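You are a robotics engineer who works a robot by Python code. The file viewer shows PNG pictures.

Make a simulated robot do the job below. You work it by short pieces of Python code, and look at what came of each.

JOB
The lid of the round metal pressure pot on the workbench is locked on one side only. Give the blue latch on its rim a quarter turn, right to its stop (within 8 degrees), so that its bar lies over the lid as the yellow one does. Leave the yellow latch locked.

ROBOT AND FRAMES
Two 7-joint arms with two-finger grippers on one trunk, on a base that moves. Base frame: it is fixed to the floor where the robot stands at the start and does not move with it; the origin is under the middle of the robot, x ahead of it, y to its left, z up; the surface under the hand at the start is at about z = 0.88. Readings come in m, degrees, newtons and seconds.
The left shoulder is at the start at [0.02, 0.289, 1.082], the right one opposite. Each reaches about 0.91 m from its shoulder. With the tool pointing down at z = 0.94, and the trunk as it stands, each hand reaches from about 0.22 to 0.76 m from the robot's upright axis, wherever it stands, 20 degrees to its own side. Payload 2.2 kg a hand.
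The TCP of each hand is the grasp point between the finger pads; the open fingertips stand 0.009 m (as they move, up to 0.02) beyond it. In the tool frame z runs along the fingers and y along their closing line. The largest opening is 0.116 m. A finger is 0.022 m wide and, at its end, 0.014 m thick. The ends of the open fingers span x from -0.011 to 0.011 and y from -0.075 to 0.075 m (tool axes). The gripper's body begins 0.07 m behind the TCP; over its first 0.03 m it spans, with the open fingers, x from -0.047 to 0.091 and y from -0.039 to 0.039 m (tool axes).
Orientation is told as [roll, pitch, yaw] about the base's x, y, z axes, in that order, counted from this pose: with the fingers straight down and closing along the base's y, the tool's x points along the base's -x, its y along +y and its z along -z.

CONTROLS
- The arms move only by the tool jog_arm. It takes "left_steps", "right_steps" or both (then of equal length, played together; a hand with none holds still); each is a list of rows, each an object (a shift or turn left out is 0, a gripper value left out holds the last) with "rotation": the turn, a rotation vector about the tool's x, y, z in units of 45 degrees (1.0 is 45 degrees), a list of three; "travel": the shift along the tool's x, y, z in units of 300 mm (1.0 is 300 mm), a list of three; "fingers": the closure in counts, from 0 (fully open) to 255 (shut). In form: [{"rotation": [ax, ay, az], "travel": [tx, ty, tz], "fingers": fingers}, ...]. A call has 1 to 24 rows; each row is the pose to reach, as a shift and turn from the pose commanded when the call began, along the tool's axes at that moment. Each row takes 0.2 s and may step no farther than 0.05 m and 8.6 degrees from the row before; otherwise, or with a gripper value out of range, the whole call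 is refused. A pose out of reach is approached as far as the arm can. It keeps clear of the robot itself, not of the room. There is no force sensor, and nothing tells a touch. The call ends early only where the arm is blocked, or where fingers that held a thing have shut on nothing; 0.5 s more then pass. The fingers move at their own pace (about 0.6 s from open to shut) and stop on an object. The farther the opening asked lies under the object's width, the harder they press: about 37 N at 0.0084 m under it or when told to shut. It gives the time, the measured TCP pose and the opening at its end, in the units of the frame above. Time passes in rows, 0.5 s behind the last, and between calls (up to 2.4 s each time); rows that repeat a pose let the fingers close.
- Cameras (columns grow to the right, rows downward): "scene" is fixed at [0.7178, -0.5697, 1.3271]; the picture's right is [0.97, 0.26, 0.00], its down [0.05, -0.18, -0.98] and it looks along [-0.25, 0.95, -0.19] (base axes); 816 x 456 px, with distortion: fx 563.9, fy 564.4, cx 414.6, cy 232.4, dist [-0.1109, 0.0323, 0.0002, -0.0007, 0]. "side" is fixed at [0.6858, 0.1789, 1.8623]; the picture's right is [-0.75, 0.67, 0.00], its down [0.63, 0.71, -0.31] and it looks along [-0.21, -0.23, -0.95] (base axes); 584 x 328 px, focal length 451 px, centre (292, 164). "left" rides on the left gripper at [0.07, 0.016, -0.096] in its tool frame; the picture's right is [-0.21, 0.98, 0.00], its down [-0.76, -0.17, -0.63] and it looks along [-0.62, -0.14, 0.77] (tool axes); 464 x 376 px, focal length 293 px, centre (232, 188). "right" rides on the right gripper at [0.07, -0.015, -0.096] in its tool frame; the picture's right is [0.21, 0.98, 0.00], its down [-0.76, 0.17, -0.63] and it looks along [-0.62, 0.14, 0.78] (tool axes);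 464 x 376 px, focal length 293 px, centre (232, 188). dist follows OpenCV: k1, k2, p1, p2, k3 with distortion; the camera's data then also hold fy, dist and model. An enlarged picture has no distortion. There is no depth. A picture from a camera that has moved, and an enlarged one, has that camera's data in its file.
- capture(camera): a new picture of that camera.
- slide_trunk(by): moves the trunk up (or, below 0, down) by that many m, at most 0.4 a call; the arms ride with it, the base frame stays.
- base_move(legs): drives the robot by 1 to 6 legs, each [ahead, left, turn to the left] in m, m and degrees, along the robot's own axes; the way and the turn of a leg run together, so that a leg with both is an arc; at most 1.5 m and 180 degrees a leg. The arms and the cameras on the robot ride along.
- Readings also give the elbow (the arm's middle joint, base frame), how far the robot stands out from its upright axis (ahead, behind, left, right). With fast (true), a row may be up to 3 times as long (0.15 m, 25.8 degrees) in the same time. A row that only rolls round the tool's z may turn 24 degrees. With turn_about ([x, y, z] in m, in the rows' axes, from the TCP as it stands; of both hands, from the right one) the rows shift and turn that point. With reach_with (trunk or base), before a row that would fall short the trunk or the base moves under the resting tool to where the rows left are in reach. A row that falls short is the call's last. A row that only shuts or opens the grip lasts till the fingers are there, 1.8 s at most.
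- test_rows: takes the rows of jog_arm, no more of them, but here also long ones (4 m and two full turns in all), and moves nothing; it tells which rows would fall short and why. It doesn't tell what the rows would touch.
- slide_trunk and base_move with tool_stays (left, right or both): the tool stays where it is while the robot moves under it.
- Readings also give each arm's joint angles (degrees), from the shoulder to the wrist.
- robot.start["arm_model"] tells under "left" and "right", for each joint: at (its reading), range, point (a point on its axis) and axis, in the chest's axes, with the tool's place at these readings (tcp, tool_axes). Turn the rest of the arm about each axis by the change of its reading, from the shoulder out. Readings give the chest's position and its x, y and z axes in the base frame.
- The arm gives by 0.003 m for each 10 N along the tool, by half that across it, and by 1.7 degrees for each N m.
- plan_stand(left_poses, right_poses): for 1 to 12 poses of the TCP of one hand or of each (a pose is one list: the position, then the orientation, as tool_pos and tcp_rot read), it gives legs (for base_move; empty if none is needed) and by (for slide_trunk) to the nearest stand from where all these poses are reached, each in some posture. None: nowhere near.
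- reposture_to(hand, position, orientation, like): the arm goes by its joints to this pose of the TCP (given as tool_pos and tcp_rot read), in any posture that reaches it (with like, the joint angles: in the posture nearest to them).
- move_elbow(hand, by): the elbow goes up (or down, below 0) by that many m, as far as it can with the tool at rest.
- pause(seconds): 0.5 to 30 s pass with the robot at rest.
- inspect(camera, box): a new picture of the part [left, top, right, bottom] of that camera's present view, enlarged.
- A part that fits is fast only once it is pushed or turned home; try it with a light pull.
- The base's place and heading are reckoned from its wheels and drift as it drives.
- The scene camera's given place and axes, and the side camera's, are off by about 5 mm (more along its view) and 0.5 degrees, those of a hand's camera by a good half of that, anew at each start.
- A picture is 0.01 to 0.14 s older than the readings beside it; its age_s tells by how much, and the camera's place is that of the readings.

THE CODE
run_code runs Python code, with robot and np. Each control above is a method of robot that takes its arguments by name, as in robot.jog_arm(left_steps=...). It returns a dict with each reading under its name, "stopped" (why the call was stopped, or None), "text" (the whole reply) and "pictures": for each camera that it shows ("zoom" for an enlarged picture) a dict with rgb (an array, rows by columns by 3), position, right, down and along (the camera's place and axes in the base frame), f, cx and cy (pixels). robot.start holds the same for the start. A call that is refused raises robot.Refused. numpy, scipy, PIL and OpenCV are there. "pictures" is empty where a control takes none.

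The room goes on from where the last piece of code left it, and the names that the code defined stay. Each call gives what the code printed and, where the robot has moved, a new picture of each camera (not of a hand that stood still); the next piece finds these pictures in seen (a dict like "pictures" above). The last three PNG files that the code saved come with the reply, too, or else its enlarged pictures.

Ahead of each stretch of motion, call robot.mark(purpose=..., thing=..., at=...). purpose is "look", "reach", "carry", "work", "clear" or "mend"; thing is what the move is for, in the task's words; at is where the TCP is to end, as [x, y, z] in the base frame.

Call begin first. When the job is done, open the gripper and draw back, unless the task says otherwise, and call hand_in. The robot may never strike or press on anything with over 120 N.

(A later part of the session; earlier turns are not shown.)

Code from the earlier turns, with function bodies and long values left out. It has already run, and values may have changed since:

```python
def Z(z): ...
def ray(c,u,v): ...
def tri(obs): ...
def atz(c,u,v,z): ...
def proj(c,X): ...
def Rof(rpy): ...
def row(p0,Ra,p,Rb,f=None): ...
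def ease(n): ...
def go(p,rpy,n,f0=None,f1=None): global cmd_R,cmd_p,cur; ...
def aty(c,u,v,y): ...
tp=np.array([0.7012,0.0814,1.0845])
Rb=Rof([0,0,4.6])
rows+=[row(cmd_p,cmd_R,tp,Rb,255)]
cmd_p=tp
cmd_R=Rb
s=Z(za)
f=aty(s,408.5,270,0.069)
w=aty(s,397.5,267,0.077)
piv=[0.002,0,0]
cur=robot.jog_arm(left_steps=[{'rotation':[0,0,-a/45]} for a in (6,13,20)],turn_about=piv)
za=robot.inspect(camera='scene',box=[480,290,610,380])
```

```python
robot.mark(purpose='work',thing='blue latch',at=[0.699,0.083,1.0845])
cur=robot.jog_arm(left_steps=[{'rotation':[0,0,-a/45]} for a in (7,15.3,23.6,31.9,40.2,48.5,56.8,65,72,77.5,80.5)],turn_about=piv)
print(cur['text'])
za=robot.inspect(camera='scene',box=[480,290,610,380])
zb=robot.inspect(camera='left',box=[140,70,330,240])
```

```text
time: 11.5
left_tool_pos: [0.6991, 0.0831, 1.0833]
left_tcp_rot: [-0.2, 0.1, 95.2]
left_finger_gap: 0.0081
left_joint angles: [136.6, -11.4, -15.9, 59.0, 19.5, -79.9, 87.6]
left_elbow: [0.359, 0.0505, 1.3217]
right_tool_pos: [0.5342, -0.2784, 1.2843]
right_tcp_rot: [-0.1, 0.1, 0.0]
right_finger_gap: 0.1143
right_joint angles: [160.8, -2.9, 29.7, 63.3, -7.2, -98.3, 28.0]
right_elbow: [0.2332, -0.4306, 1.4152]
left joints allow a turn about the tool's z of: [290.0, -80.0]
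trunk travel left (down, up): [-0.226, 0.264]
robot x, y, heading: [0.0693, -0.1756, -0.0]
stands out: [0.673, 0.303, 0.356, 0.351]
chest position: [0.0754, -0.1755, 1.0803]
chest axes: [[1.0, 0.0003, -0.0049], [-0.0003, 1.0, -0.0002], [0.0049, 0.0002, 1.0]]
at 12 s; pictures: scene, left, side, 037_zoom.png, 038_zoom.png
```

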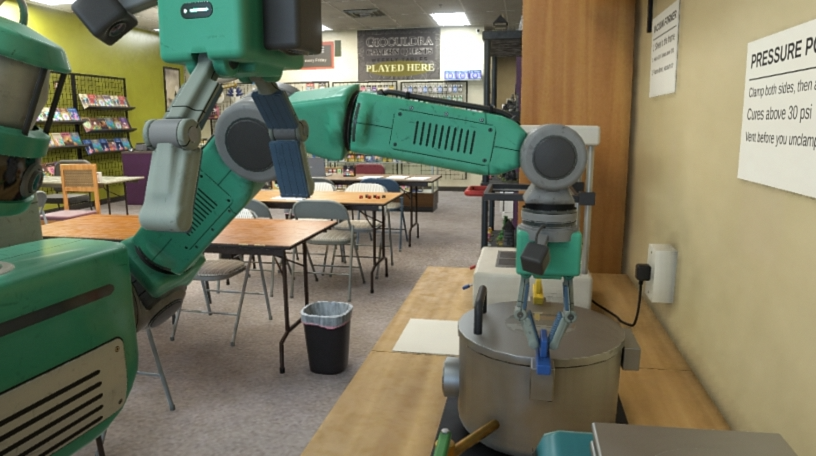

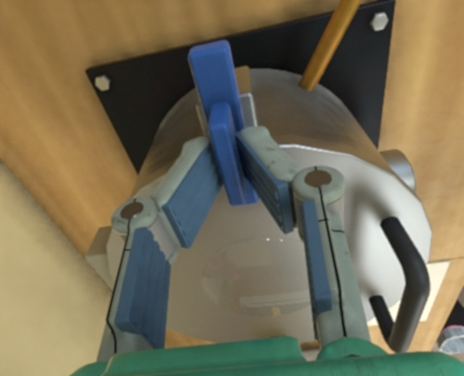

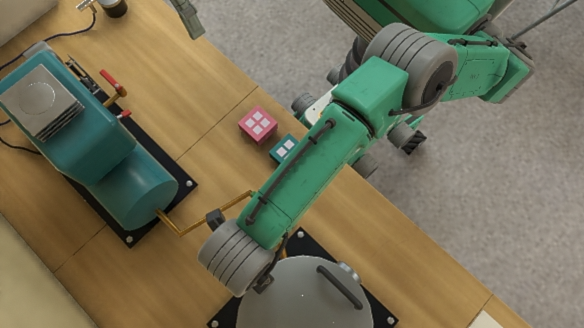

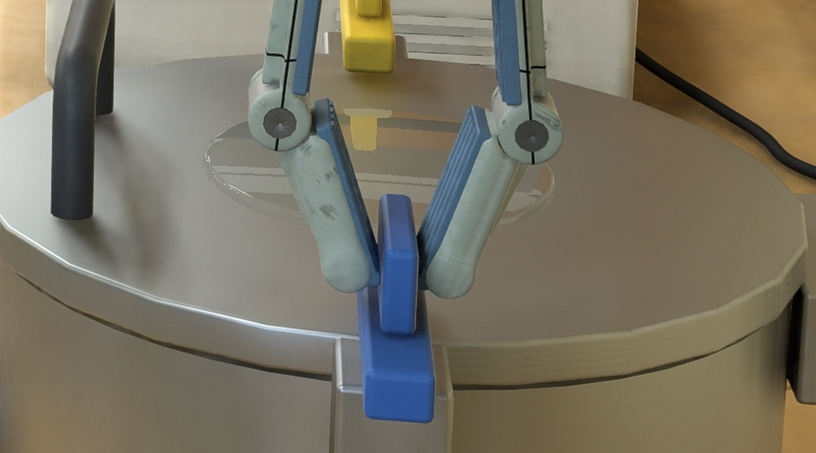

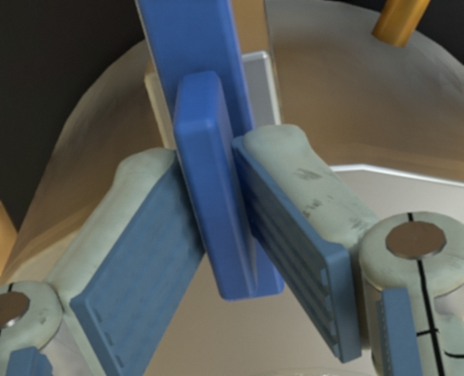

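```python
p0=np.array(cur['left_tool_pos']);Ra=Rof([0,0,97])
end=[0.635,0.083,1.25]
robot.mark(purpose='clear',thing='blue latch',at=end)
way=[([0,0,0],170),([0,0,0.010],150),([0,0,0.035],110),([-0.008,0,0.072],60),([-0.026,0,0.110],10),([-0.046,0,0.142],0),([-0.059,0,0.160],0),([-0.064,0,0.167],0)]
rows=[row(p0,Ra,p0+np.array(d),Ra,f) for d,f in way]
t=robot.test_rows(left_steps=rows)['text'];print(t)
if 'every row' in t:
    cur=robot.jog_arm(left_steps=rows);print(cur['text'])
    za=robot.inspect(camera='scene',box=[480,260,640,410])
    zs=robot.inspect(camera='side',box=[215,235,295,305])
    zb=robot.inspect(camera='left',box=[40,0,300,210])
```

```text
every row is in reach
time: 14.0
left_tool_pos: [0.6346, 0.0819, 1.25]
left_tcp_rot: [-0.1, -0.1, 97.1]
left_finger_gap: 0.1145
left_joint angles: [148.3, -10.5, -17.0, 50.6, 17.9, -99.9, 90.9]
left_elbow: [0.3054, 0.0545, 1.3739]
right_tool_pos: [0.5339, -0.2782, 1.2845]
right_tcp_rot: [-0.1, 0.1, 0.0]
right_finger_gap: 0.1143
right_joint angles: [160.6, -2.9, 29.7, 63.1, -7.2, -98.4, 28.0]
right_elbow: [0.2386, -0.4299, 1.415]
left joints allow a turn about the tool's z of: [290.0, -90.0]
trunk travel left (down, up): [-0.226, 0.264]
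robot x, y, heading: [0.0692, -0.1757, -0.0]
stands out: [0.641, 0.303, 0.356, 0.351]
chest position: [0.0742, -0.1744, 1.0811]
chest axes: [[1.0, 0.0003, -0.0039], [-0.0003, 1.0, -0.0004], [0.0039, 0.0004, 1.0]]
at 14 s; pictures: scene, left, side, 042_zoom.png, 043_zoom.png, 044_zoom.png
```

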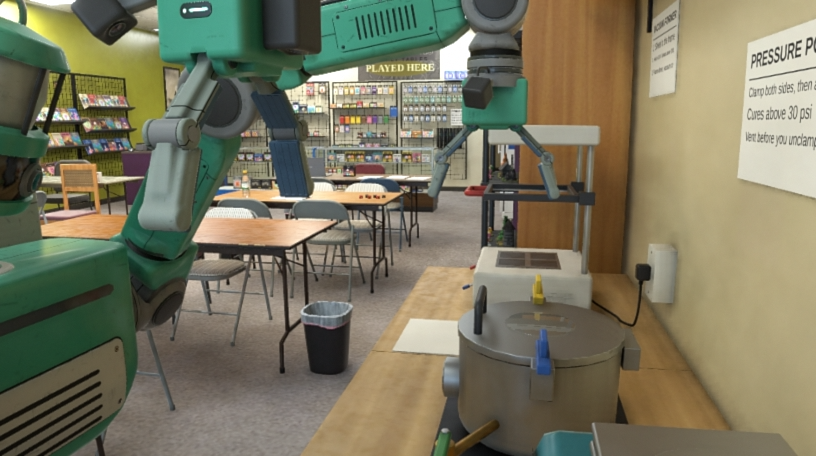

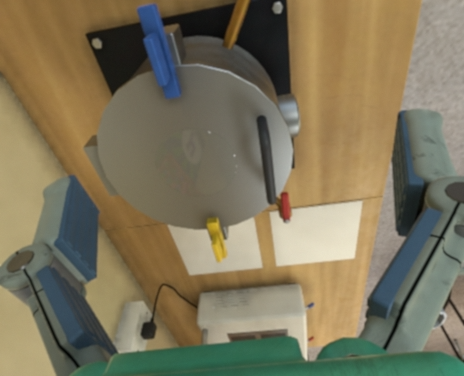

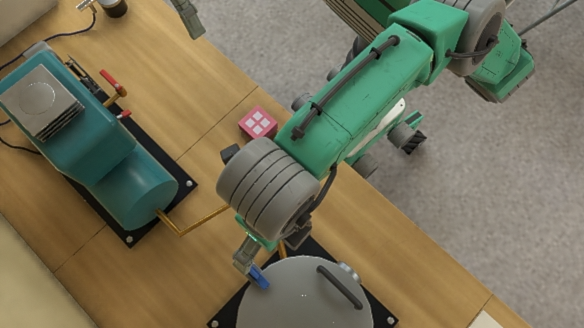

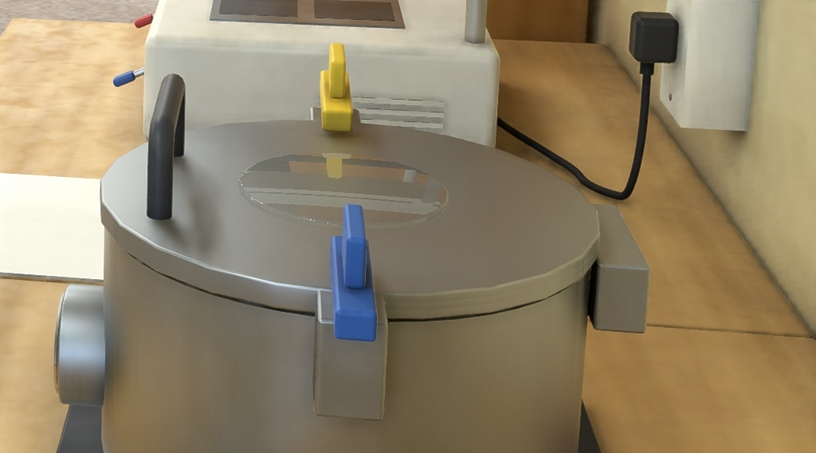

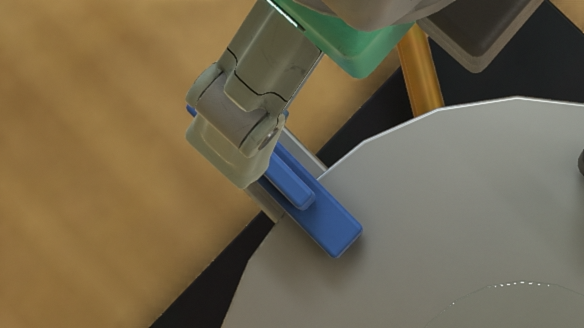

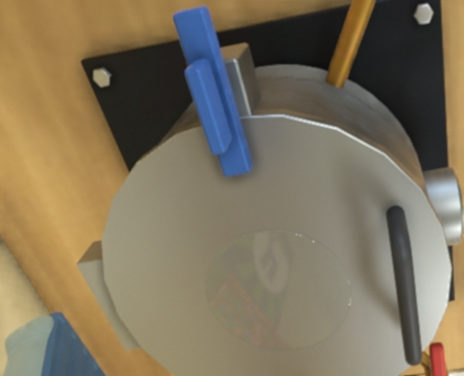

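```python
for c,pts in [(zb,[(189,13),(235,176)]),(za,[(355,310),(349,238)])]:
    a,b=[atz(Z(c),*p,1.0615) for p in pts];print(a,b,np.linalg.norm(a-b),np.degrees(np.arctan2(b[1]-a[1],b[0]-a[0])))
```

```text
[0.7021 0.042  1.0615] [0.6981 0.1213 1.0615] 0.07941711505461847 92.91597554393839
[0.7064 0.0405 1.0615] [0.7011 0.1149 1.0615] 0.0745077647192407 94.0518460026143
at 14 s; pictures: none, as the robot has not moved
```

Request:
hand_in()

```text
Handed in.
```

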